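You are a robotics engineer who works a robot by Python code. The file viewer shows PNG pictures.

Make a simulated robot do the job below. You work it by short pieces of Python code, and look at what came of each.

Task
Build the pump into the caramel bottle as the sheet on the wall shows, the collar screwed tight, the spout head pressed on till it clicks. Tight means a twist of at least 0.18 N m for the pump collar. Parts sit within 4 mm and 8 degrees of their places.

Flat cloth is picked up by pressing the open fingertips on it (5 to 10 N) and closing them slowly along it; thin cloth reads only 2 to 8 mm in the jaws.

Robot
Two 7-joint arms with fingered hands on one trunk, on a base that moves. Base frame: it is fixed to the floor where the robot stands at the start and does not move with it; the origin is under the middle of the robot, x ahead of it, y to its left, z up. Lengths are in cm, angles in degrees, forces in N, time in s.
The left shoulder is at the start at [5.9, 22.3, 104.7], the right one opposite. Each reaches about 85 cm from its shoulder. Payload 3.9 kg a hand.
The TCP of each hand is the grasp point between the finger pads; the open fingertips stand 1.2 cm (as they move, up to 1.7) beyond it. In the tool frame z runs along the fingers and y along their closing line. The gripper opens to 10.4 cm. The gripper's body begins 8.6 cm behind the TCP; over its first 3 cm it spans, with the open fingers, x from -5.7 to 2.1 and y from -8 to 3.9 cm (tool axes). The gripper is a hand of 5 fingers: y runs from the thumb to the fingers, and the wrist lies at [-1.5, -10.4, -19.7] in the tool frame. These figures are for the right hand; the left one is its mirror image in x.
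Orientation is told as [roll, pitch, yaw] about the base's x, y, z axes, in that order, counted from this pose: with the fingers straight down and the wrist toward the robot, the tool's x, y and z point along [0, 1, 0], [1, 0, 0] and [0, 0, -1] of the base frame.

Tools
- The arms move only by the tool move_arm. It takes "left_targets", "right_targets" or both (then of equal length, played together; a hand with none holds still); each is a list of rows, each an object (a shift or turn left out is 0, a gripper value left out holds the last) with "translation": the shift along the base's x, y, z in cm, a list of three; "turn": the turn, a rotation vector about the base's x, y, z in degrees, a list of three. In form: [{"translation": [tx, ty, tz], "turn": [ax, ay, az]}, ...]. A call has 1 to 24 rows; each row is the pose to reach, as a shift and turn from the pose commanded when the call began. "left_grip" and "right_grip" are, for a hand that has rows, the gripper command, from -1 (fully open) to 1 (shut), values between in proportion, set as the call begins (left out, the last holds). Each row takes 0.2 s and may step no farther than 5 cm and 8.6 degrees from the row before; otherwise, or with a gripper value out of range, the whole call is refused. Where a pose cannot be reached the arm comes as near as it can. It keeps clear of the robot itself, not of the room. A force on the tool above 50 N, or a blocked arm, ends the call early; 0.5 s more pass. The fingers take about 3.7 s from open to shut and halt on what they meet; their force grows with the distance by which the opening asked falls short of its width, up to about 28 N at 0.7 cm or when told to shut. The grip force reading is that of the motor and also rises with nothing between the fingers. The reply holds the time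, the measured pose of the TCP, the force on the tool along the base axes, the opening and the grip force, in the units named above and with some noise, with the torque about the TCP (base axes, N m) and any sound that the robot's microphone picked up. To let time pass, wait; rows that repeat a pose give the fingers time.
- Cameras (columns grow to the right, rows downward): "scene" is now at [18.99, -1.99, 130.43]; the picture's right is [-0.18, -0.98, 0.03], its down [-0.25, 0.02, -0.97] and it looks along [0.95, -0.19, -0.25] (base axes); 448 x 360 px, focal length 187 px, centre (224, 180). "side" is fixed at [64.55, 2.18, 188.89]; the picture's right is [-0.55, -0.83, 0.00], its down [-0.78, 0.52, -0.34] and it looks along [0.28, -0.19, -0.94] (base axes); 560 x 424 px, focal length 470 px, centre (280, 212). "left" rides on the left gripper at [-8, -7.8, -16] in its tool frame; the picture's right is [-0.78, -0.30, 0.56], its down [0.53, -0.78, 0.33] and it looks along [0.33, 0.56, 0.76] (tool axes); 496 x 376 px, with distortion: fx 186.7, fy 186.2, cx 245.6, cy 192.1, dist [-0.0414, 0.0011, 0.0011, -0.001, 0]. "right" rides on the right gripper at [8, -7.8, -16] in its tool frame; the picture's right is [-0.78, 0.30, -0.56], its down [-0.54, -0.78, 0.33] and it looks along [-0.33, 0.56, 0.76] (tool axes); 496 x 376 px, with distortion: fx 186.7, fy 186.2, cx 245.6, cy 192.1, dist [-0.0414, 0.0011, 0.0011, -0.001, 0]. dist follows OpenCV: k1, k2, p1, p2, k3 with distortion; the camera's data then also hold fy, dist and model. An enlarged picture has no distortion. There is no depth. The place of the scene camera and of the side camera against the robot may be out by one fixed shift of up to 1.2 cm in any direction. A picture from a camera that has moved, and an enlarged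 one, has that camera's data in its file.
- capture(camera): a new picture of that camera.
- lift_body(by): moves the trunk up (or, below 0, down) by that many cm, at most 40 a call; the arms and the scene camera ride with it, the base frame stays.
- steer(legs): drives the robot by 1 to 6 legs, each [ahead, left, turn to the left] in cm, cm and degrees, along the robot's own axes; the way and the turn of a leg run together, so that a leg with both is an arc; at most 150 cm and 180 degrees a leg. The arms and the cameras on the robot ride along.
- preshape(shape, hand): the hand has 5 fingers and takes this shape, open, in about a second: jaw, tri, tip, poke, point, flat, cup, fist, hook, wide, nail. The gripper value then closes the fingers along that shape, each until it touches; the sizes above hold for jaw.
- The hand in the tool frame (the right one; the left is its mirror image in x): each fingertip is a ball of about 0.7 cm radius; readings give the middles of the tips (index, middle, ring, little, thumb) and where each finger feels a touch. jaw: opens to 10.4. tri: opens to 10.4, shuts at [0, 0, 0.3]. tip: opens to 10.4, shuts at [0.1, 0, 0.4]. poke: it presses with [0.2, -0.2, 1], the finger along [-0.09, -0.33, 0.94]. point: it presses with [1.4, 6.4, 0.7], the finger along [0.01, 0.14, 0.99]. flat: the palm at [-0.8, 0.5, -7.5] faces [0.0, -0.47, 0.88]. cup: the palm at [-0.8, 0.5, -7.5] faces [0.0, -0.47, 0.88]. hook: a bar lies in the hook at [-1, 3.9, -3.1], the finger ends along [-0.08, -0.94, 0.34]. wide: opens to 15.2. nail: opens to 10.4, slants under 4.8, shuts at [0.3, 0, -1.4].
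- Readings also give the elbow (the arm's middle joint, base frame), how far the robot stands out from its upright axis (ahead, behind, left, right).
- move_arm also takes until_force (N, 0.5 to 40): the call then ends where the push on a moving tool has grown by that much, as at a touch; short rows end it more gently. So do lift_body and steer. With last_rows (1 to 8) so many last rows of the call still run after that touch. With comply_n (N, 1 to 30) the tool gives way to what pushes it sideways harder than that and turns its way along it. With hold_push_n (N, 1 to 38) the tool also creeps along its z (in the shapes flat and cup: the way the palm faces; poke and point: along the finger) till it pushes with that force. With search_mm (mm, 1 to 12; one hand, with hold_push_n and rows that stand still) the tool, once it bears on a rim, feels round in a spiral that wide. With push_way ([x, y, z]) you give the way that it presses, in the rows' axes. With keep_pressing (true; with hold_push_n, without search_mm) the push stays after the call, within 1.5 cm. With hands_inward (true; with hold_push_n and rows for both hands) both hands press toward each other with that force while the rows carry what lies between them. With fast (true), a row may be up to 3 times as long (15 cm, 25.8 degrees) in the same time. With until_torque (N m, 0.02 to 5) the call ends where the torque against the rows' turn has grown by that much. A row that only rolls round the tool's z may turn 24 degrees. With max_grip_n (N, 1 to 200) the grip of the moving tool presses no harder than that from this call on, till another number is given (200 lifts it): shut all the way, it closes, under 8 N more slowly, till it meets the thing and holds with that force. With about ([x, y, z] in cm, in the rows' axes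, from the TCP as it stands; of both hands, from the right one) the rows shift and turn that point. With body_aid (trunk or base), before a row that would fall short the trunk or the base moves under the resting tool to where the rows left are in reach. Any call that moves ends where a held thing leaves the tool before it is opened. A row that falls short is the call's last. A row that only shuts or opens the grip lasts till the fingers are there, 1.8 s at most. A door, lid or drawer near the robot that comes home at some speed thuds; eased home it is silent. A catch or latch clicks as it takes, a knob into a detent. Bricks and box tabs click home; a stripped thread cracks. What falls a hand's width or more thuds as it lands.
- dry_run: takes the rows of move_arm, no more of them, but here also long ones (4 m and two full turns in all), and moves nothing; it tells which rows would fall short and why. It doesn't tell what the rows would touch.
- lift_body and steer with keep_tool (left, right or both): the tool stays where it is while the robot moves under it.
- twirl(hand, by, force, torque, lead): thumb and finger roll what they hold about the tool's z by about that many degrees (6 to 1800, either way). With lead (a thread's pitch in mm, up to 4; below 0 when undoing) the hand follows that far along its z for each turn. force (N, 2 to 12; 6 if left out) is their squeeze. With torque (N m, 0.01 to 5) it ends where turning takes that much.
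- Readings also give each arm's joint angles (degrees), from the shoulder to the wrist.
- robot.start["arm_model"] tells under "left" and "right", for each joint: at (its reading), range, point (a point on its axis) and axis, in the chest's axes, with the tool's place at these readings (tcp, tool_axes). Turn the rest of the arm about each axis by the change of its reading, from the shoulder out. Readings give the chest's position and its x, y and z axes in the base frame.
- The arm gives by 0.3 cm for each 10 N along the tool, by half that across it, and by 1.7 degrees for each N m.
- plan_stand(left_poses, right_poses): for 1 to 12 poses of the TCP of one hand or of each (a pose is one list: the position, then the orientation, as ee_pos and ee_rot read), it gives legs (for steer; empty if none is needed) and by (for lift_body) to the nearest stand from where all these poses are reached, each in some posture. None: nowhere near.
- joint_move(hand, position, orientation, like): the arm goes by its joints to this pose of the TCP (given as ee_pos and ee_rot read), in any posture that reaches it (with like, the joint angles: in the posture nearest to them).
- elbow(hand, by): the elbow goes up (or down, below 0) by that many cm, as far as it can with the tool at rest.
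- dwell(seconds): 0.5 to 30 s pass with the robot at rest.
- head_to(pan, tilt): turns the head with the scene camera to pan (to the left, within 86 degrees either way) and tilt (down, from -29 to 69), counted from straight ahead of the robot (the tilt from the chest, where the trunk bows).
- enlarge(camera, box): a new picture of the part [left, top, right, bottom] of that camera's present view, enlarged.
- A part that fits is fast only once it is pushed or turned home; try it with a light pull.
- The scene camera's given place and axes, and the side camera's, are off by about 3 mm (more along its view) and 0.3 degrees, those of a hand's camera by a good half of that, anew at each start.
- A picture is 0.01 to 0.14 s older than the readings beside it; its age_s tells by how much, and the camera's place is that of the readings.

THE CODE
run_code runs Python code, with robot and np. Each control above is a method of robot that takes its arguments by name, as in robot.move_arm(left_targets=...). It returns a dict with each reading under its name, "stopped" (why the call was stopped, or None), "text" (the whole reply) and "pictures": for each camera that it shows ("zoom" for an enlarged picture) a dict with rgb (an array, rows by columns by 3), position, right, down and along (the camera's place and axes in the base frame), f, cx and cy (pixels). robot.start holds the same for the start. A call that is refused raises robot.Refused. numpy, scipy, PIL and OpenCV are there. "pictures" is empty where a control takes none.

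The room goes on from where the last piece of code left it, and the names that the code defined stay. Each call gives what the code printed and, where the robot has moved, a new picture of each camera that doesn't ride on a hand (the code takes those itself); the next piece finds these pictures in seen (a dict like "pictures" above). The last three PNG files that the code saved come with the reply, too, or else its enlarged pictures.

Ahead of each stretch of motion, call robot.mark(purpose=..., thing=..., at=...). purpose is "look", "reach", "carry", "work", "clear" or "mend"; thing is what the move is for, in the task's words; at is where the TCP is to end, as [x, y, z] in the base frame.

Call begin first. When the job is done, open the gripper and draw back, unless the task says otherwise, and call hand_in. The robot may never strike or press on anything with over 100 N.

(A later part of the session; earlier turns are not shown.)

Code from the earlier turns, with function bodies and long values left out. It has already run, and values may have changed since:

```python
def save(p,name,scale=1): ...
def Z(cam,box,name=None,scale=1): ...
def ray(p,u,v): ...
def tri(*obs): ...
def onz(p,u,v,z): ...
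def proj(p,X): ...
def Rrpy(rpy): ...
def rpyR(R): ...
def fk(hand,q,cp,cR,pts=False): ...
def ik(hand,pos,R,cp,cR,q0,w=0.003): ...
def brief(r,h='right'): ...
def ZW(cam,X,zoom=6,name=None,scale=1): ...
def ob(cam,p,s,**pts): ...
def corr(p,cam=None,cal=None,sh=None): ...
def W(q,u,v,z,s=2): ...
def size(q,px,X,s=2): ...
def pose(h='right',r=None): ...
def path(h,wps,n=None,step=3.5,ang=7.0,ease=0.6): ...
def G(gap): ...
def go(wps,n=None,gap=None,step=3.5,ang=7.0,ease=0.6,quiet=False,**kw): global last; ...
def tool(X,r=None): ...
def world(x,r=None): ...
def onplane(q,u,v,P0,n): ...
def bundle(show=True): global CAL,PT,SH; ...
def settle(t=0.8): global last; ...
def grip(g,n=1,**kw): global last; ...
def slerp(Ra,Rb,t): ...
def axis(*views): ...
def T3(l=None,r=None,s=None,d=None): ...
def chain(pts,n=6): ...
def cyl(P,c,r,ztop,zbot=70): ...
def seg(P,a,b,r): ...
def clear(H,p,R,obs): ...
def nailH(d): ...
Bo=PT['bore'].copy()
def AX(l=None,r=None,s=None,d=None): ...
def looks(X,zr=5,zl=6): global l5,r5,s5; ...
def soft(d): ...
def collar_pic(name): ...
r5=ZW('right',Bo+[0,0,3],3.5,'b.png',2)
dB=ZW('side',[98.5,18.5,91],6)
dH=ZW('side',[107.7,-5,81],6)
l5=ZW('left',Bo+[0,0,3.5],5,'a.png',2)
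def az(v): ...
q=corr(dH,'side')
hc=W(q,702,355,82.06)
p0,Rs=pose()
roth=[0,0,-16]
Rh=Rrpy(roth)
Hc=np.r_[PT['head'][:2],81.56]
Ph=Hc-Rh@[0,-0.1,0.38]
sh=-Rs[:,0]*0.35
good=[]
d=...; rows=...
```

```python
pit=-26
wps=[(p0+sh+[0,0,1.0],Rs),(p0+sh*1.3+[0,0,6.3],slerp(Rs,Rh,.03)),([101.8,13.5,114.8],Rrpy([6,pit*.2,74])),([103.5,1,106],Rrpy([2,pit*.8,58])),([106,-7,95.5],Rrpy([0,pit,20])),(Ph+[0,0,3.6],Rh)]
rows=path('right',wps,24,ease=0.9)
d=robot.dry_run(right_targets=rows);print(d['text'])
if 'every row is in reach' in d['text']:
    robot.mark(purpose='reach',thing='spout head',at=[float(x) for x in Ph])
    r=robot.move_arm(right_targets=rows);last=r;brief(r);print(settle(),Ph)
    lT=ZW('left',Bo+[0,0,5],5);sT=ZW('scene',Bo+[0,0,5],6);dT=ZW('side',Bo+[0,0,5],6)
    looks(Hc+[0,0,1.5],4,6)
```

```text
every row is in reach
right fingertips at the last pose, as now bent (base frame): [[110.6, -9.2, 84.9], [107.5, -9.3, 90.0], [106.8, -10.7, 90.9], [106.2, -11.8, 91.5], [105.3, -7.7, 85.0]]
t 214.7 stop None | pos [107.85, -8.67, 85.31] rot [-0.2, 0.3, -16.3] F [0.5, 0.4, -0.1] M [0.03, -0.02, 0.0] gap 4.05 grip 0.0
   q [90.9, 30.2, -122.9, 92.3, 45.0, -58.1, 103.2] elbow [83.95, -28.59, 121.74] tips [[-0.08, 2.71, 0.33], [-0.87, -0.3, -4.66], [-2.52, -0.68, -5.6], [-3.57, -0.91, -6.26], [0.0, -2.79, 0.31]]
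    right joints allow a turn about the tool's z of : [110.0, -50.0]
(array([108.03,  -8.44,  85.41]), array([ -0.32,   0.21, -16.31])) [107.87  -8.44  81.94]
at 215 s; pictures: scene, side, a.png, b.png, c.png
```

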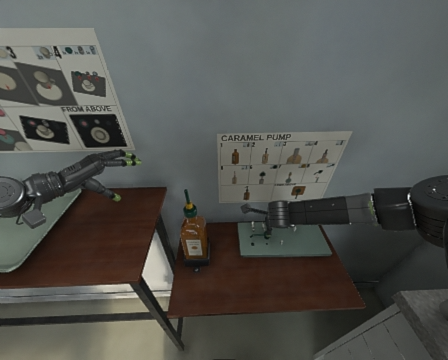

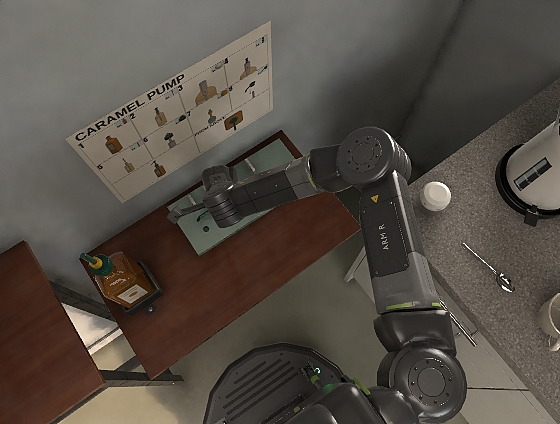

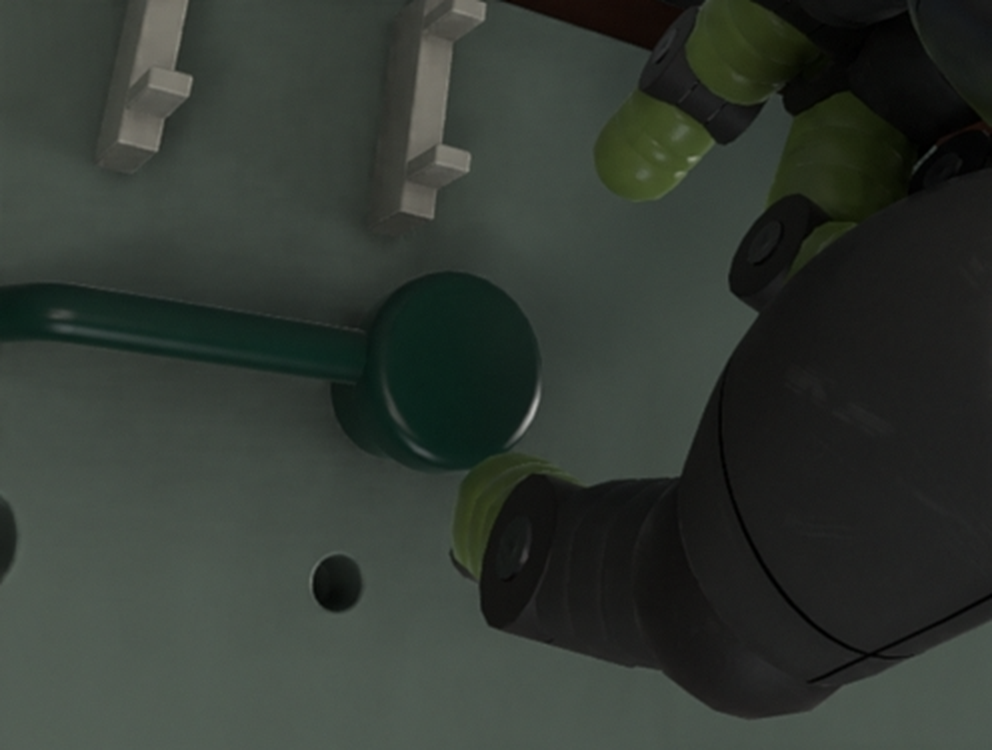

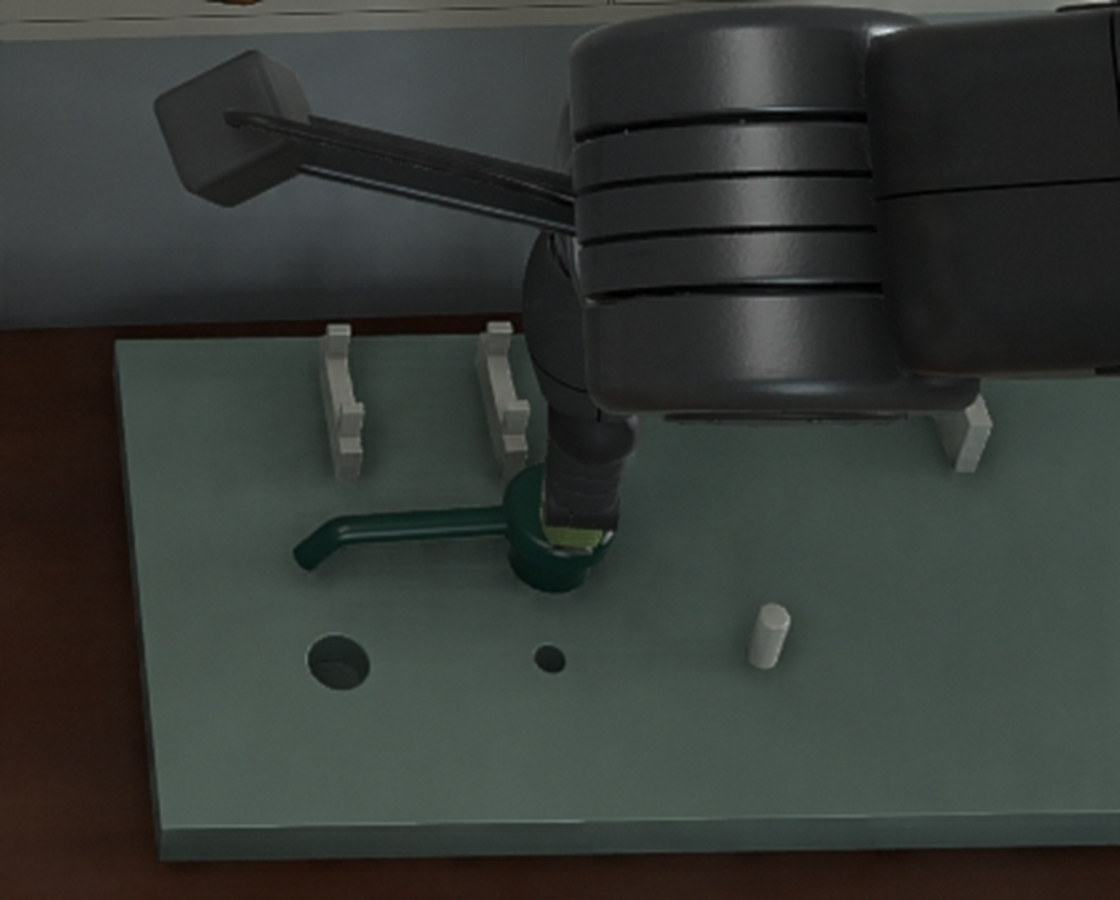

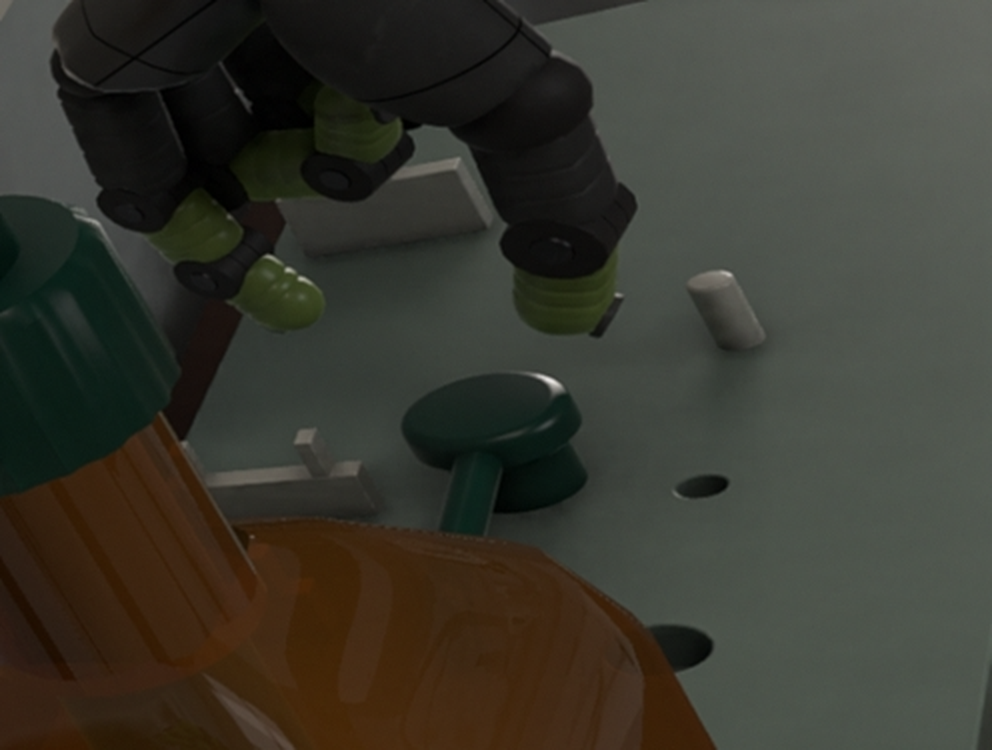

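```python
print('head',T3((487,407),(459,364),None))
print('index',T3((288,304),(641,155),None))
print('thumb',T3((565,302),(508,513),None))
print(Hc,Ph,rpyR(Rh))
print(last['text'])
```

```text
    [107.71  -8.26  82.01] [0.07 0.07] tool [ 0.1  -0.34  3.41]
head [107.71  -8.26  82.01]
    [110.55  -9.3   84.94] [0.01 0.01] tool [-0.11  2.66  0.47]
index [110.55  -9.3   84.94]
    [105.25  -7.64  85.08] [0.03 0.03] tool [-0.01 -2.89  0.35]
thumb [105.25  -7.64  85.08]
[107.78  -8.41  81.56] [107.87  -8.44  81.94] [  0.   0. -16.]
time_s: 214.7
left_ee_pos: [103.87, 35.7, 112.26]
left_ee_rot: [-0.2, -44.9, -44.8]
left_contact_force: [0.2, 0.4, -0.1]
left_moment: [-0.03, 0.0, 0.0]
left_finger_gap: 10.37
left_grip_force: 0.1
left_shape: jaw
left_fingertips: [[-0.53, 5.82, 0.29], [1.01, 5.91, 0.41], [2.76, 6.03, -0.07], [4.3, 5.7, -1.91], [0.0, -5.92, 0.19]]
left_joint angles: [31.8, 72.6, -26.4, 106.3, 128.3, -27.8, -50.7]
left_elbow: [61.54, 61.8, 114.53]
right_ee_pos: [107.85, -8.67, 85.31]
right_ee_rot: [-0.2, 0.3, -16.3]
right_contact_force: [0.5, 0.4, -0.1]
right_moment: [0.03, -0.02, 0.0]
right_finger_gap: 4.05
right_grip_force: 0.0
right_shape: tip
right_fingertips: [[-0.08, 2.71, 0.33], [-0.87, -0.3, -4.66], [-2.52, -0.68, -5.6], [-3.57, -0.91, -6.26], [0.0, -2.79, 0.31]]
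right_joint angles: [90.9, 30.2, -122.9, 92.3, 45.0, -58.1, 103.2]
right_elbow: [83.95, -28.59, 121.74]
right joints allow a turn about the tool's z of: [110.0, -50.0]
trunk travel left (down, up): [-34.1, 5.0]
robot x, y, heading: [53.34, 8.43, 0.4]
stands out: [59.7, 34.1, 60.7, 45.1]
chest position: [50.87, 8.5, 122.58]
chest axes: [[0.9999, 0.0045, -0.0122], [-0.0045, 1.0, -0.0012], [0.0122, 0.0013, 0.9999]]
head pan, tilt: [0.0, 37.9]
at 215 s; pictures: none, as the robot has not moved
```

```python
print(settle(0.3))
looks(Hc+[0,0,1.5],3,5)
```

```text
(array([108.03,  -8.44,  85.41]), array([ -0.32,   0.21, -16.31]))
at 215 s; pictures: a.png, b.png, c.png
```

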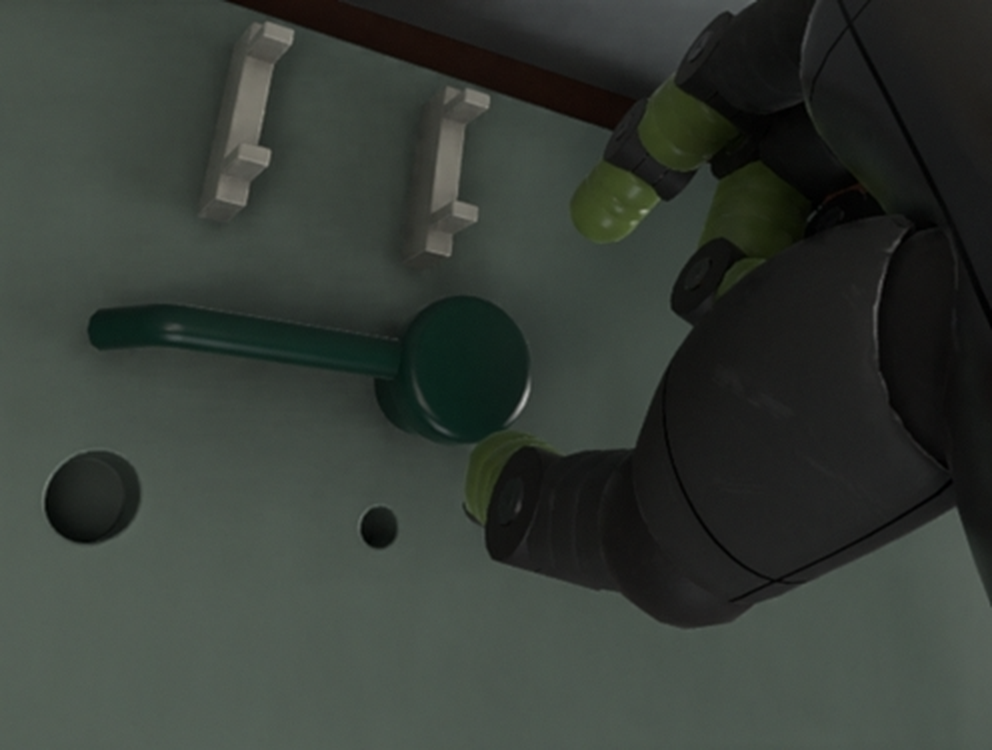

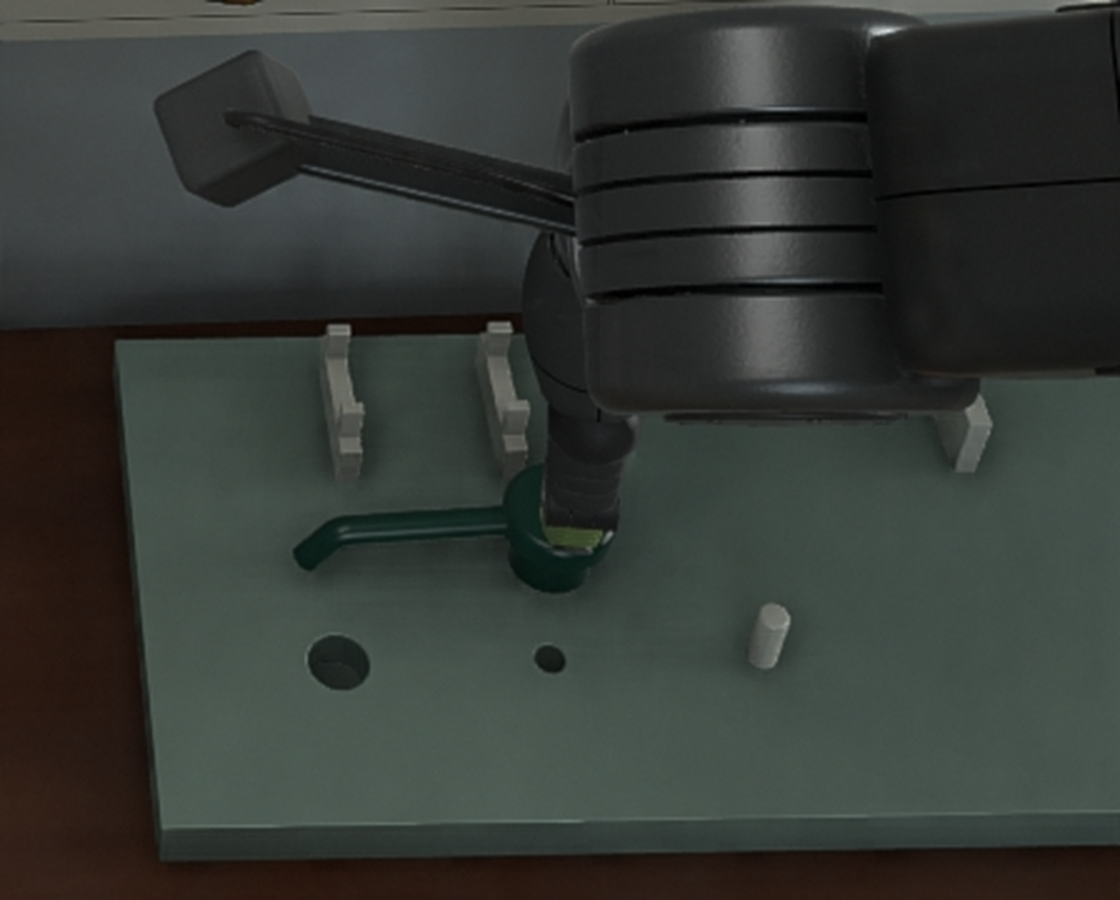

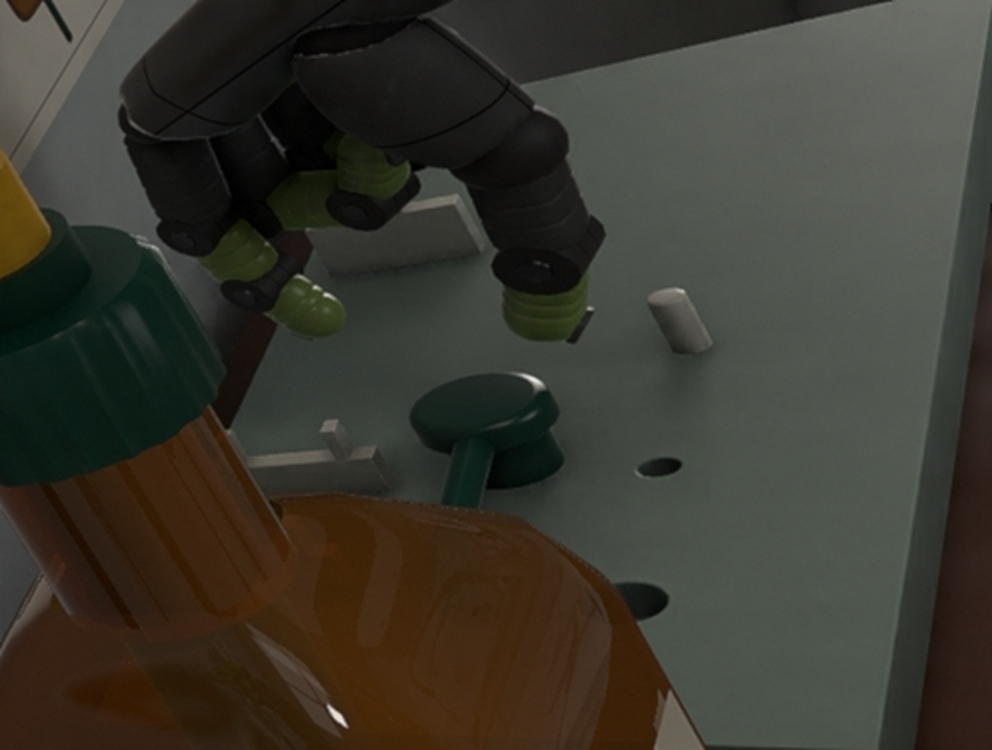

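```python
H1=T3((478,399),(469,360))
I1=T3((318,311),(603,211)); 
p0,R0=pose()
Ph=np.array([107.86,-8.30,81.96])
rows=path('right',[(Ph,Rh)],5,ease=0.9)
print(robot.dry_run(right_targets=rows)['text'])
Re=Rrpy([0,0,73])
Pe=np.array([100.65,18.6,114.6])
wps=[(p0+[0,0,1],None),([104,-4,100],slerp(Rh,Re,.3)),([102.5,3,112],slerp(Rh,Re,.6)),([101.2,13,116.5],slerp(Rh,Re,.9)),(Pe,Re)]
rows=path('right',wps,24,ease=0.95)
print(robot.dry_run(right_targets=rows)['text'])
```

```text
[107.71  -8.16  82.18] [0.1 0.1] tool [ 0.2  -0.37  3.24]
    [110.32  -9.04  85.27] [0.03 0.03] tool [0.07 2.37 0.14]
every row is in reach
right fingertips at the last pose, as now bent (base frame): [[110.5, -8.3, 81.4], [107.5, -9.3, 86.5], [107.1, -10.9, 87.4], [106.9, -12.0, 88.0], [105.0, -8.4, 81.5]]
every row is in reach
right fingertips at the last pose, as now bent (base frame): [[101.4, 21.1, 114.1], [101.4, 18.0, 119.2], [102.8, 17.1, 120.1], [103.8, 16.6, 120.7], [99.8, 15.9, 114.2]]
at 215 s; pictures: scene, side
```

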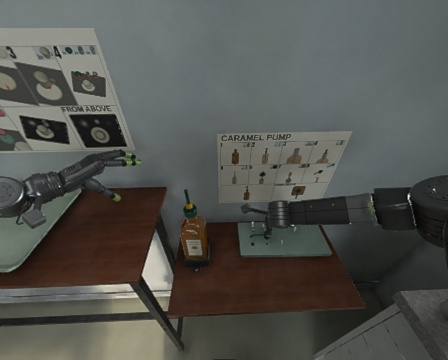

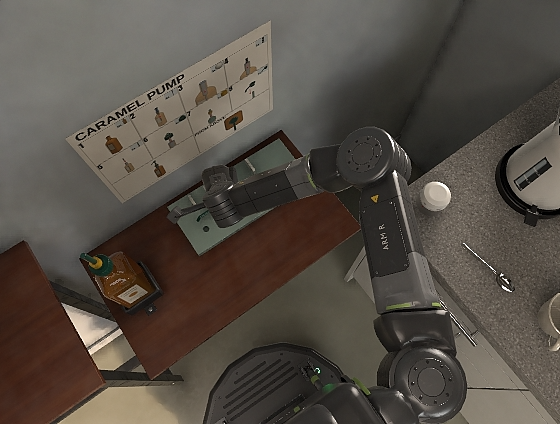

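```python
R0=np.array([[0,1,0],[1,0,0],[0,0,-1]],float).T
print(rpyR(Rh),settle(0.1))
Ph=np.array([107.86,-8.28,81.97])
rows=path('right',[(Ph,Rh)],5,ease=0.9)
print(rows[-1])
print(robot.dry_run(right_targets=rows)['text'])
```

```text
[  0.   0. -16.] (array([108.03,  -8.44,  85.41]), array([ -0.32,   0.21, -16.31]))
{'translation': [-0.16958197568683886, 0.16018847084971277, -3.4448143657659784], 'turn': [0.24565068424219785, -0.2937493142340055, 0.312038750631875]}
every row is in reach
right fingertips at the last pose, as now bent (base frame): [[110.4, -9.1, 81.4], [107.3, -9.1, 86.5], [106.5, -10.6, 87.4], [106.0, -11.6, 88.0], [105.1, -7.6, 81.5]]
at 215 s; pictures: scene, side
```

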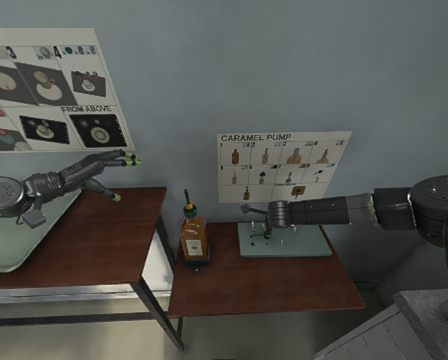

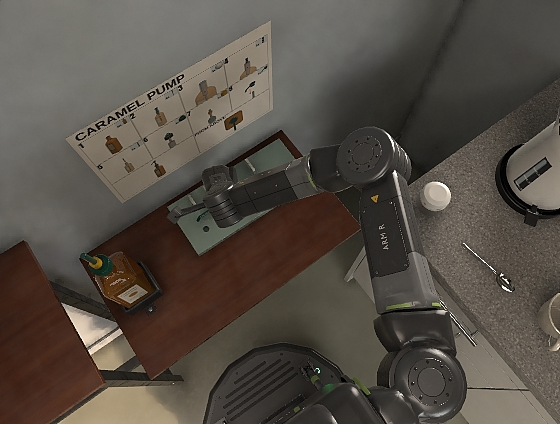

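```python
robot.mark(purpose='reach',thing='spout head',at=[float(x) for x in Ph])
r=go([(Ph+[0,0,0.03],Rh)],n=6,ease=0.9,until_force=4)
print(settle(0.6))
looks(Hc,5,6)
```

```text
t 216.7 stop None | pos [107.84, -8.33, 81.95] rot [0.3, 0.0, -15.7] F [0.5, 0.7, 0.2] M [0.01, -0.01, -0.03] gap 4.05 grip 0.0
   q [86.8, 28.5, -124.2, 89.1, 40.7, -55.3, 106.3] elbow [84.52, -27.98, 119.72] tips [[-0.08, 2.71, 0.33], [-0.87, -0.3, -4.66], [-2.52, -0.68, -5.6], [-3.57, -0.91, -6.26], [0.0, -2.79, 0.31]]
    right joints allow a turn about the tool's z of : [110.0, -50.0]
(array([107.97,  -8.26,  81.86]), array([  0.28,  -0.1 , -15.67]))
at 217 s; pictures: scene, side, a.png, b.png, c.png
```

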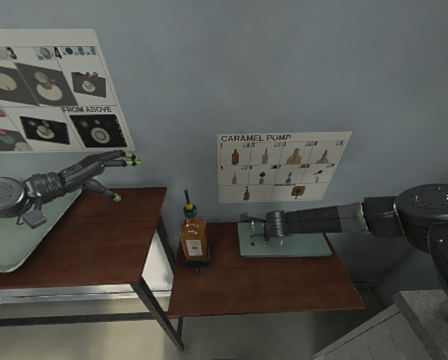

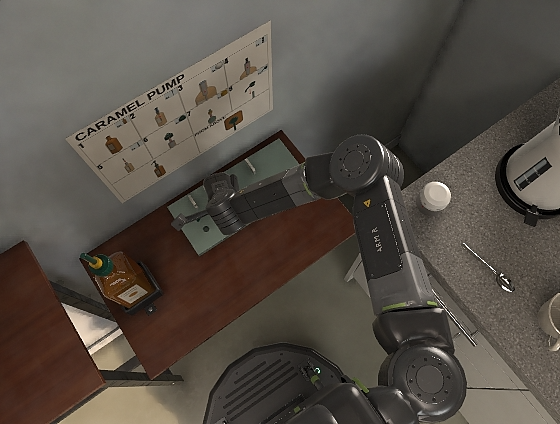

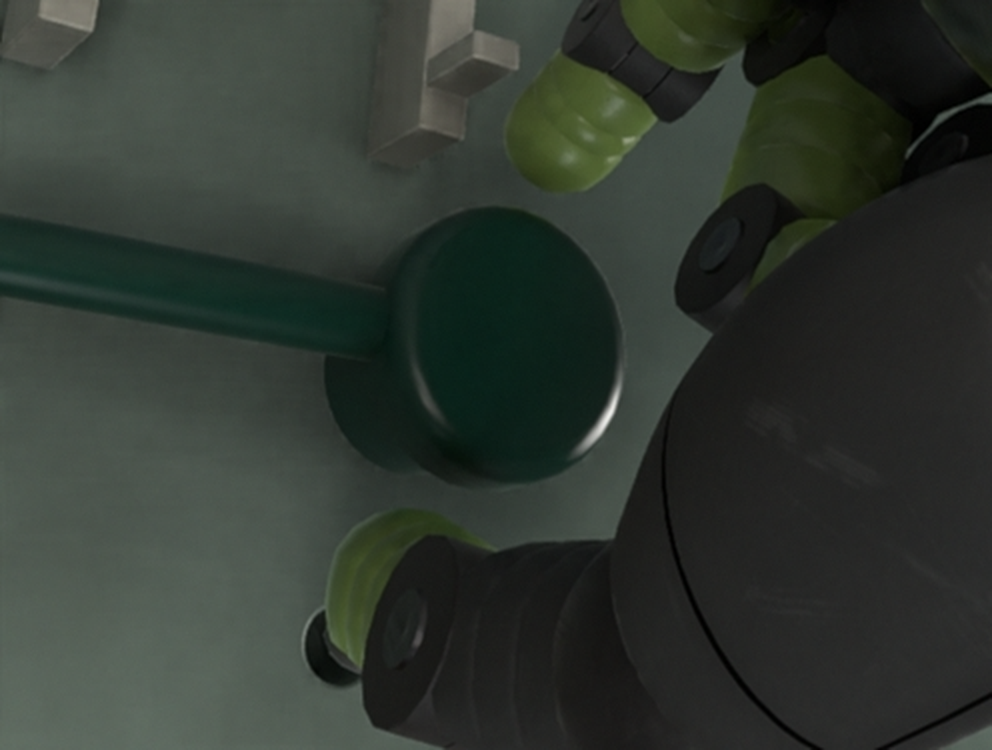

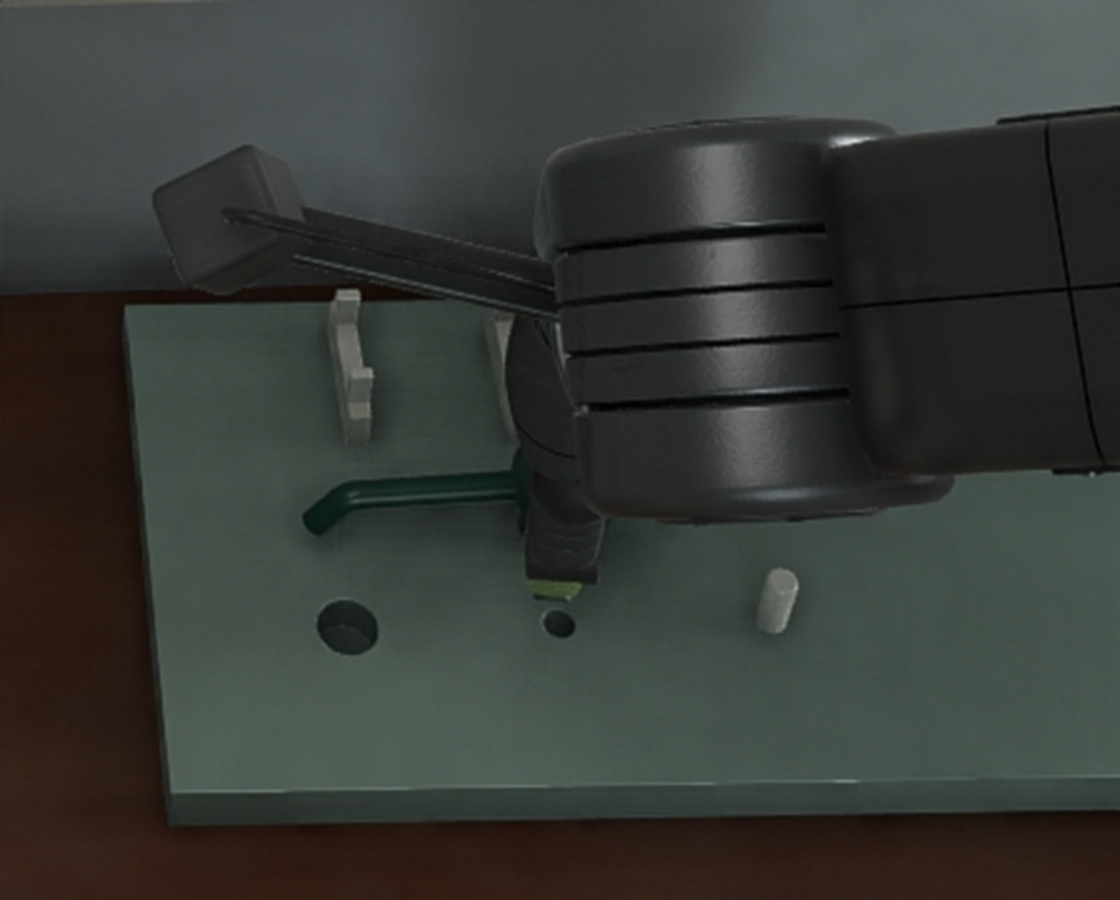

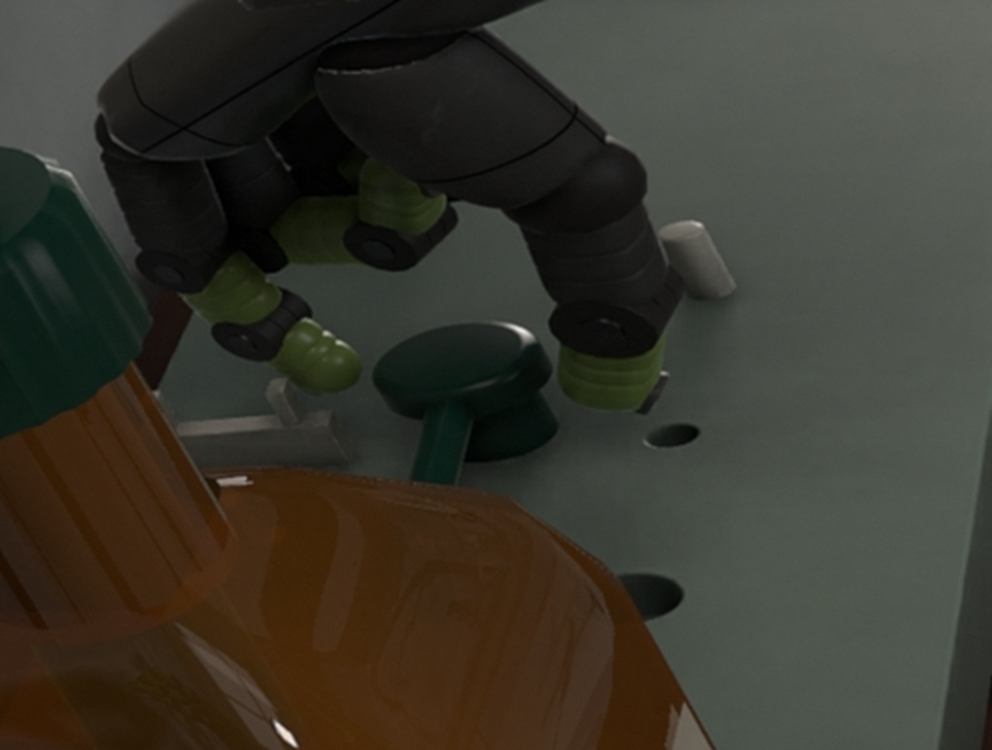

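```python
Ht=T3((457,355),(521,335))
It=T3((327,362),(563,135))
Tt=T3((603,374),(400,585))
from PIL import Image,ImageDraw
def overlay(pic,cam,curves,name,s=2):
    q=corr(pic,cam);im=Image.fromarray(pic['rgb']);im=im.resize((int(im.width*s),int(im.height*s)),Image.BICUBIC)
    im=Image.fromarray((255*(np.array(im)/255.)**0.6).astype(np.uint8));d=ImageDraw.Draw(im)
    for c,col in curves:
        for X in c:
            u,v=proj(q,X);d.ellipse([u*s-1,v*s-1,u*s+1,v*s+1],fill=col)
    im.save(name)
def circ(c,r,n=40): 
    t=np.linspace(0,2*np.pi,n,endpoint=False);return np.array(c)+r*np.c_[np.cos(t),np.sin(t),0*t]
cv=[(circ(Ht-[0,0,.15],1.5),'red'),(circ(Ht-[0,0,.85],1.5),'yellow'),(circ(np.r_[Ht[:2],79.68],1.05),'cyan'),([world(last['right_fingertips'][0]),world(last['right_fingertips'][4])],'white')]
overlay(r5,'right',cv,'a.png');overlay(l5,'left',cv,'c.png')
```

```text
[107.77  -8.4   81.95] [0.08 0.08] tool [-0.18 -0.15 -0.1 ]
    [110.26  -8.79  81.83] [0.04 0.04] tool [0.11 2.35 0.03]
    [105.13  -7.34  81.84] [0.03 0.03] tool [ 0.12 -2.98  0.01]
at 217 s; pictures: a.png, c.png
```

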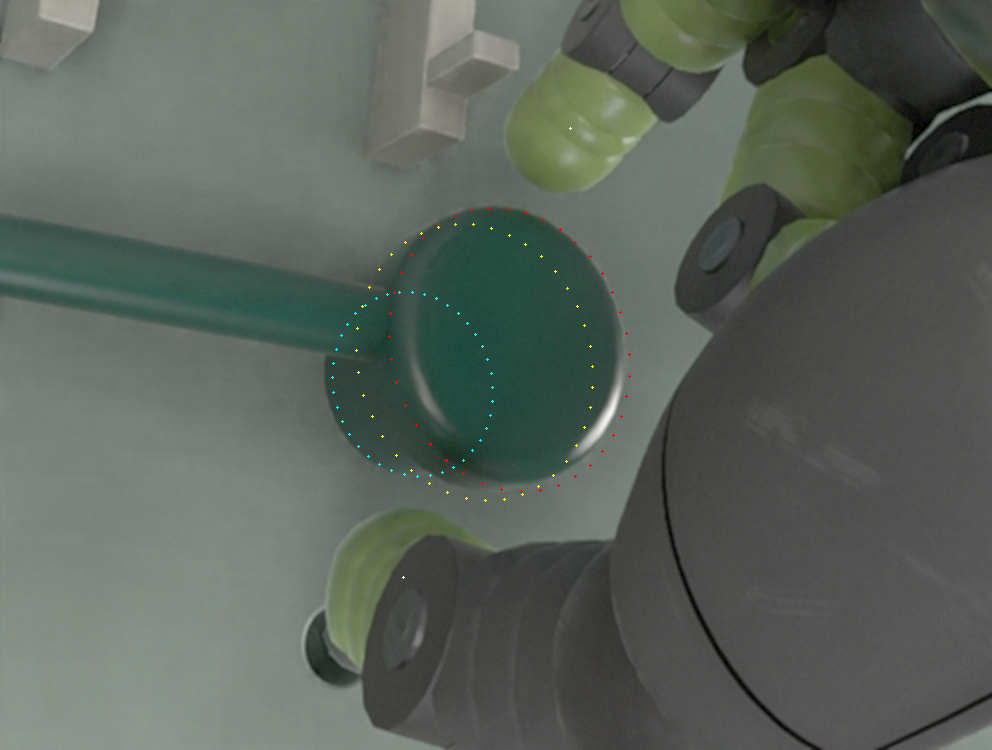

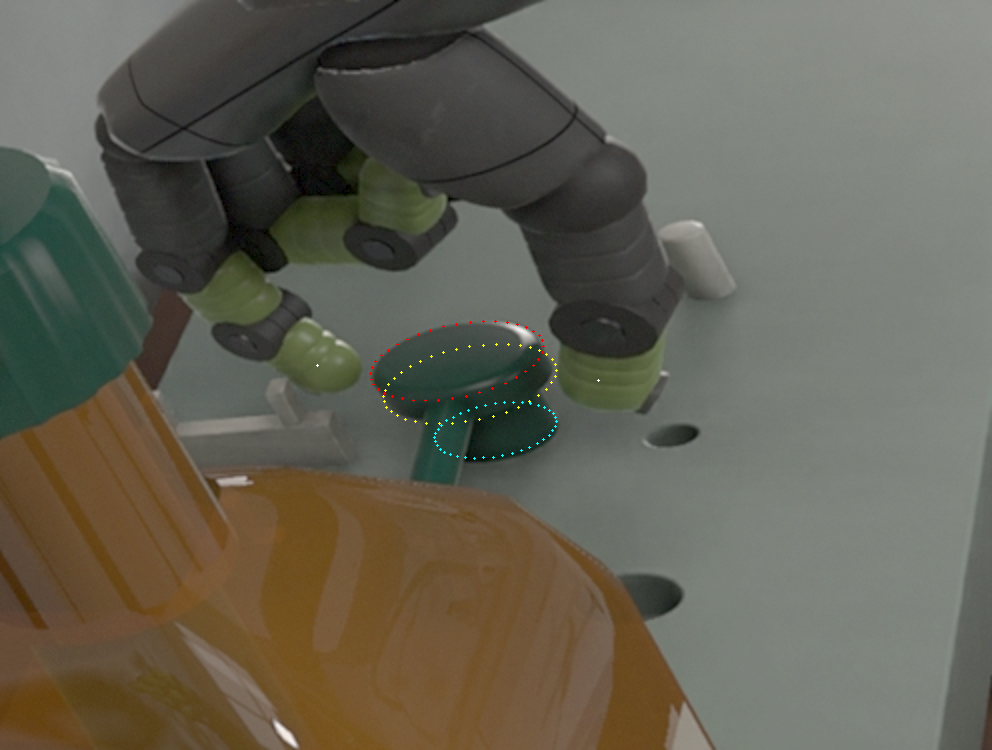

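```python
r=grip(1,max_grip_n=12)
print(settle(0.5))
looks(Hc,5,6)
```

```text
t 218.2 stop None | pos [107.84, -8.35, 81.94] rot [0.3, 0.0, -15.7] F [-0.2, 0.2, 0.4] M [0.05, 0.01, -0.02] gap 2.44 grip 11.8
   q [86.8, 28.5, -124.2, 89.1, 40.7, -55.3, 106.3] elbow [84.52, -27.98, 119.72] tips [[-0.03, 1.87, 0.45], [-0.91, -0.27, -5.32], [-2.41, -0.69, -6.08], [-3.6, -0.82, -6.77], [-0.04, -1.83, 0.22]]
    left_mean force : [0.0, -0.18, -0.09]
    right_mean force : [-0.05, -0.15, 0.18]
    right_touch : [[-0.03, 1.35, 0.43], None, None, None, [-0.12, -1.37, 0.4]]
    right joints allow a turn about the tool's z of : [110.0, -50.0]
(array([107.96,  -8.27,  81.85]), array([  0.26,  -0.12, -15.66]))
at 218 s; pictures: scene, side, a.png, b.png, c.png
```

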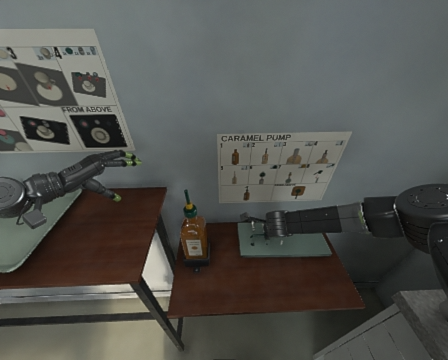

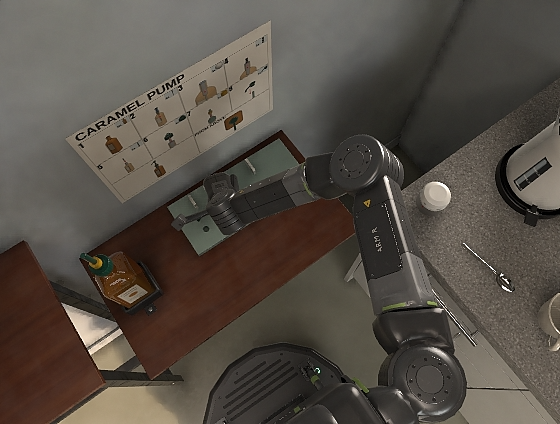

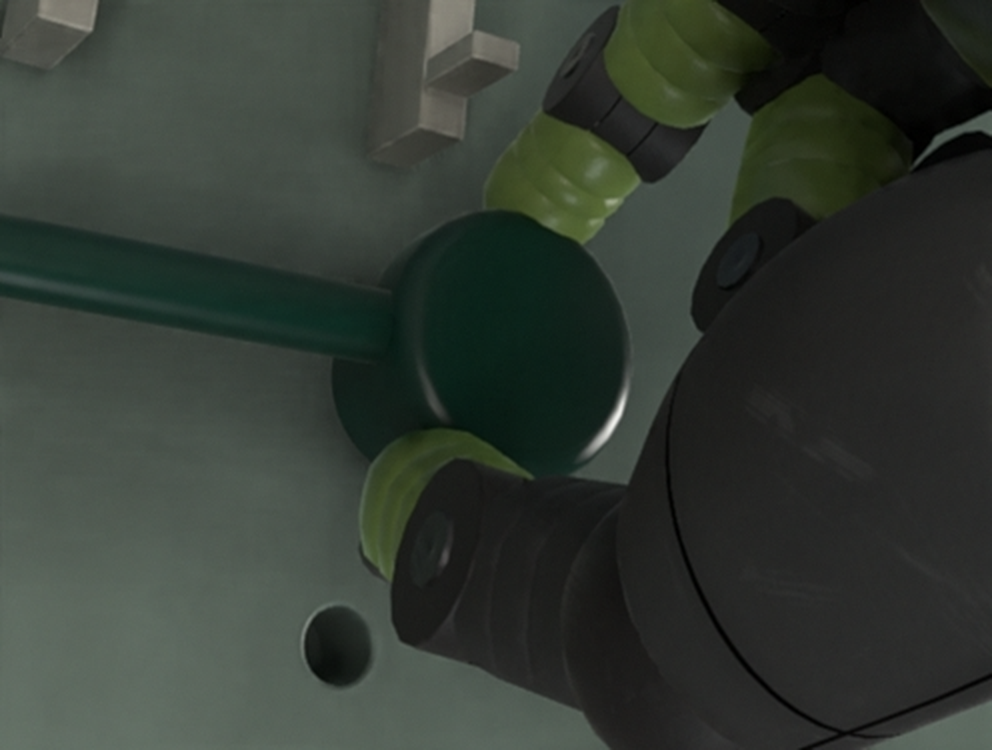

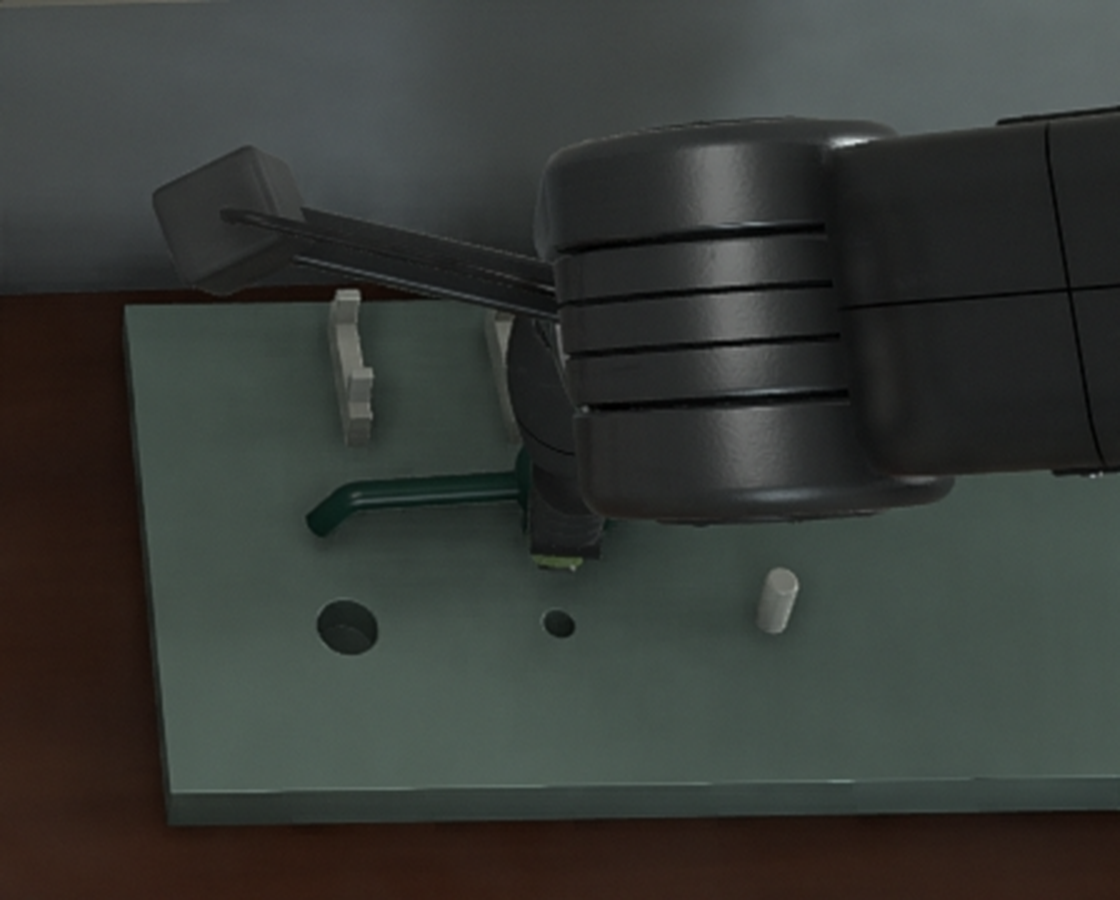

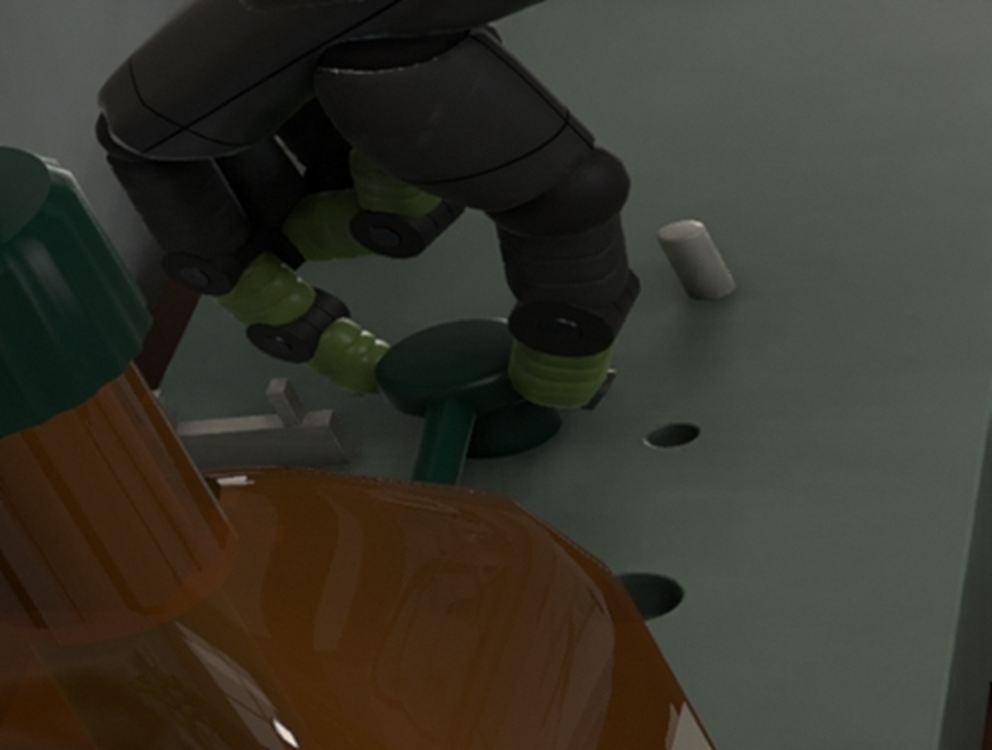

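```python
rG=ZW('right',world([1.5,-0.5,0.5]),3.5,'g.png',2)
pG,RG=pose()
robot.mark(purpose='carry',thing='spout head',at=[100.65,18.6,114.3])
r=go([(pG+[-0.2,0.1,3.0],None)],n=4,ease=0.8)
print(settle(0.3))
rH=ZW('right',world([1.5,-0.5,0.5]),3.5,'h.png',2)
sH=ZW('scene',world([1.5,-0.5,0.5]),6,'b.png',2)
```

```text
t 219.5 stop None | pos [107.65, -8.21, 84.82] rot [0.3, -0.1, -15.7] F [0.7, 0.2, -0.4] M [-0.01, 0.02, 0.0] gap 2.4 grip 12.2
   q [90.0, 30.2, -122.9, 92.6, 43.2, -57.7, 104.3] elbow [83.98, -29.09, 121.07] tips [[-0.01, 1.77, 0.45], [-0.9, -0.22, -5.81], [-2.45, -0.48, -6.53], [-3.61, -0.59, -7.05], [-0.04, -1.83, 0.22]]
    right_touch : [[-0.11, 1.45, 0.36], None, None, None, [-0.08, -1.41, 0.38]]
    right joints allow a turn about the tool's z of : [110.0, -50.0]
(array([107.96,  -8.25,  84.89]), array([  0.34,  -0.2 , -15.68]))
at 220 s; pictures: scene, side, g.png, h.png, b.png
```

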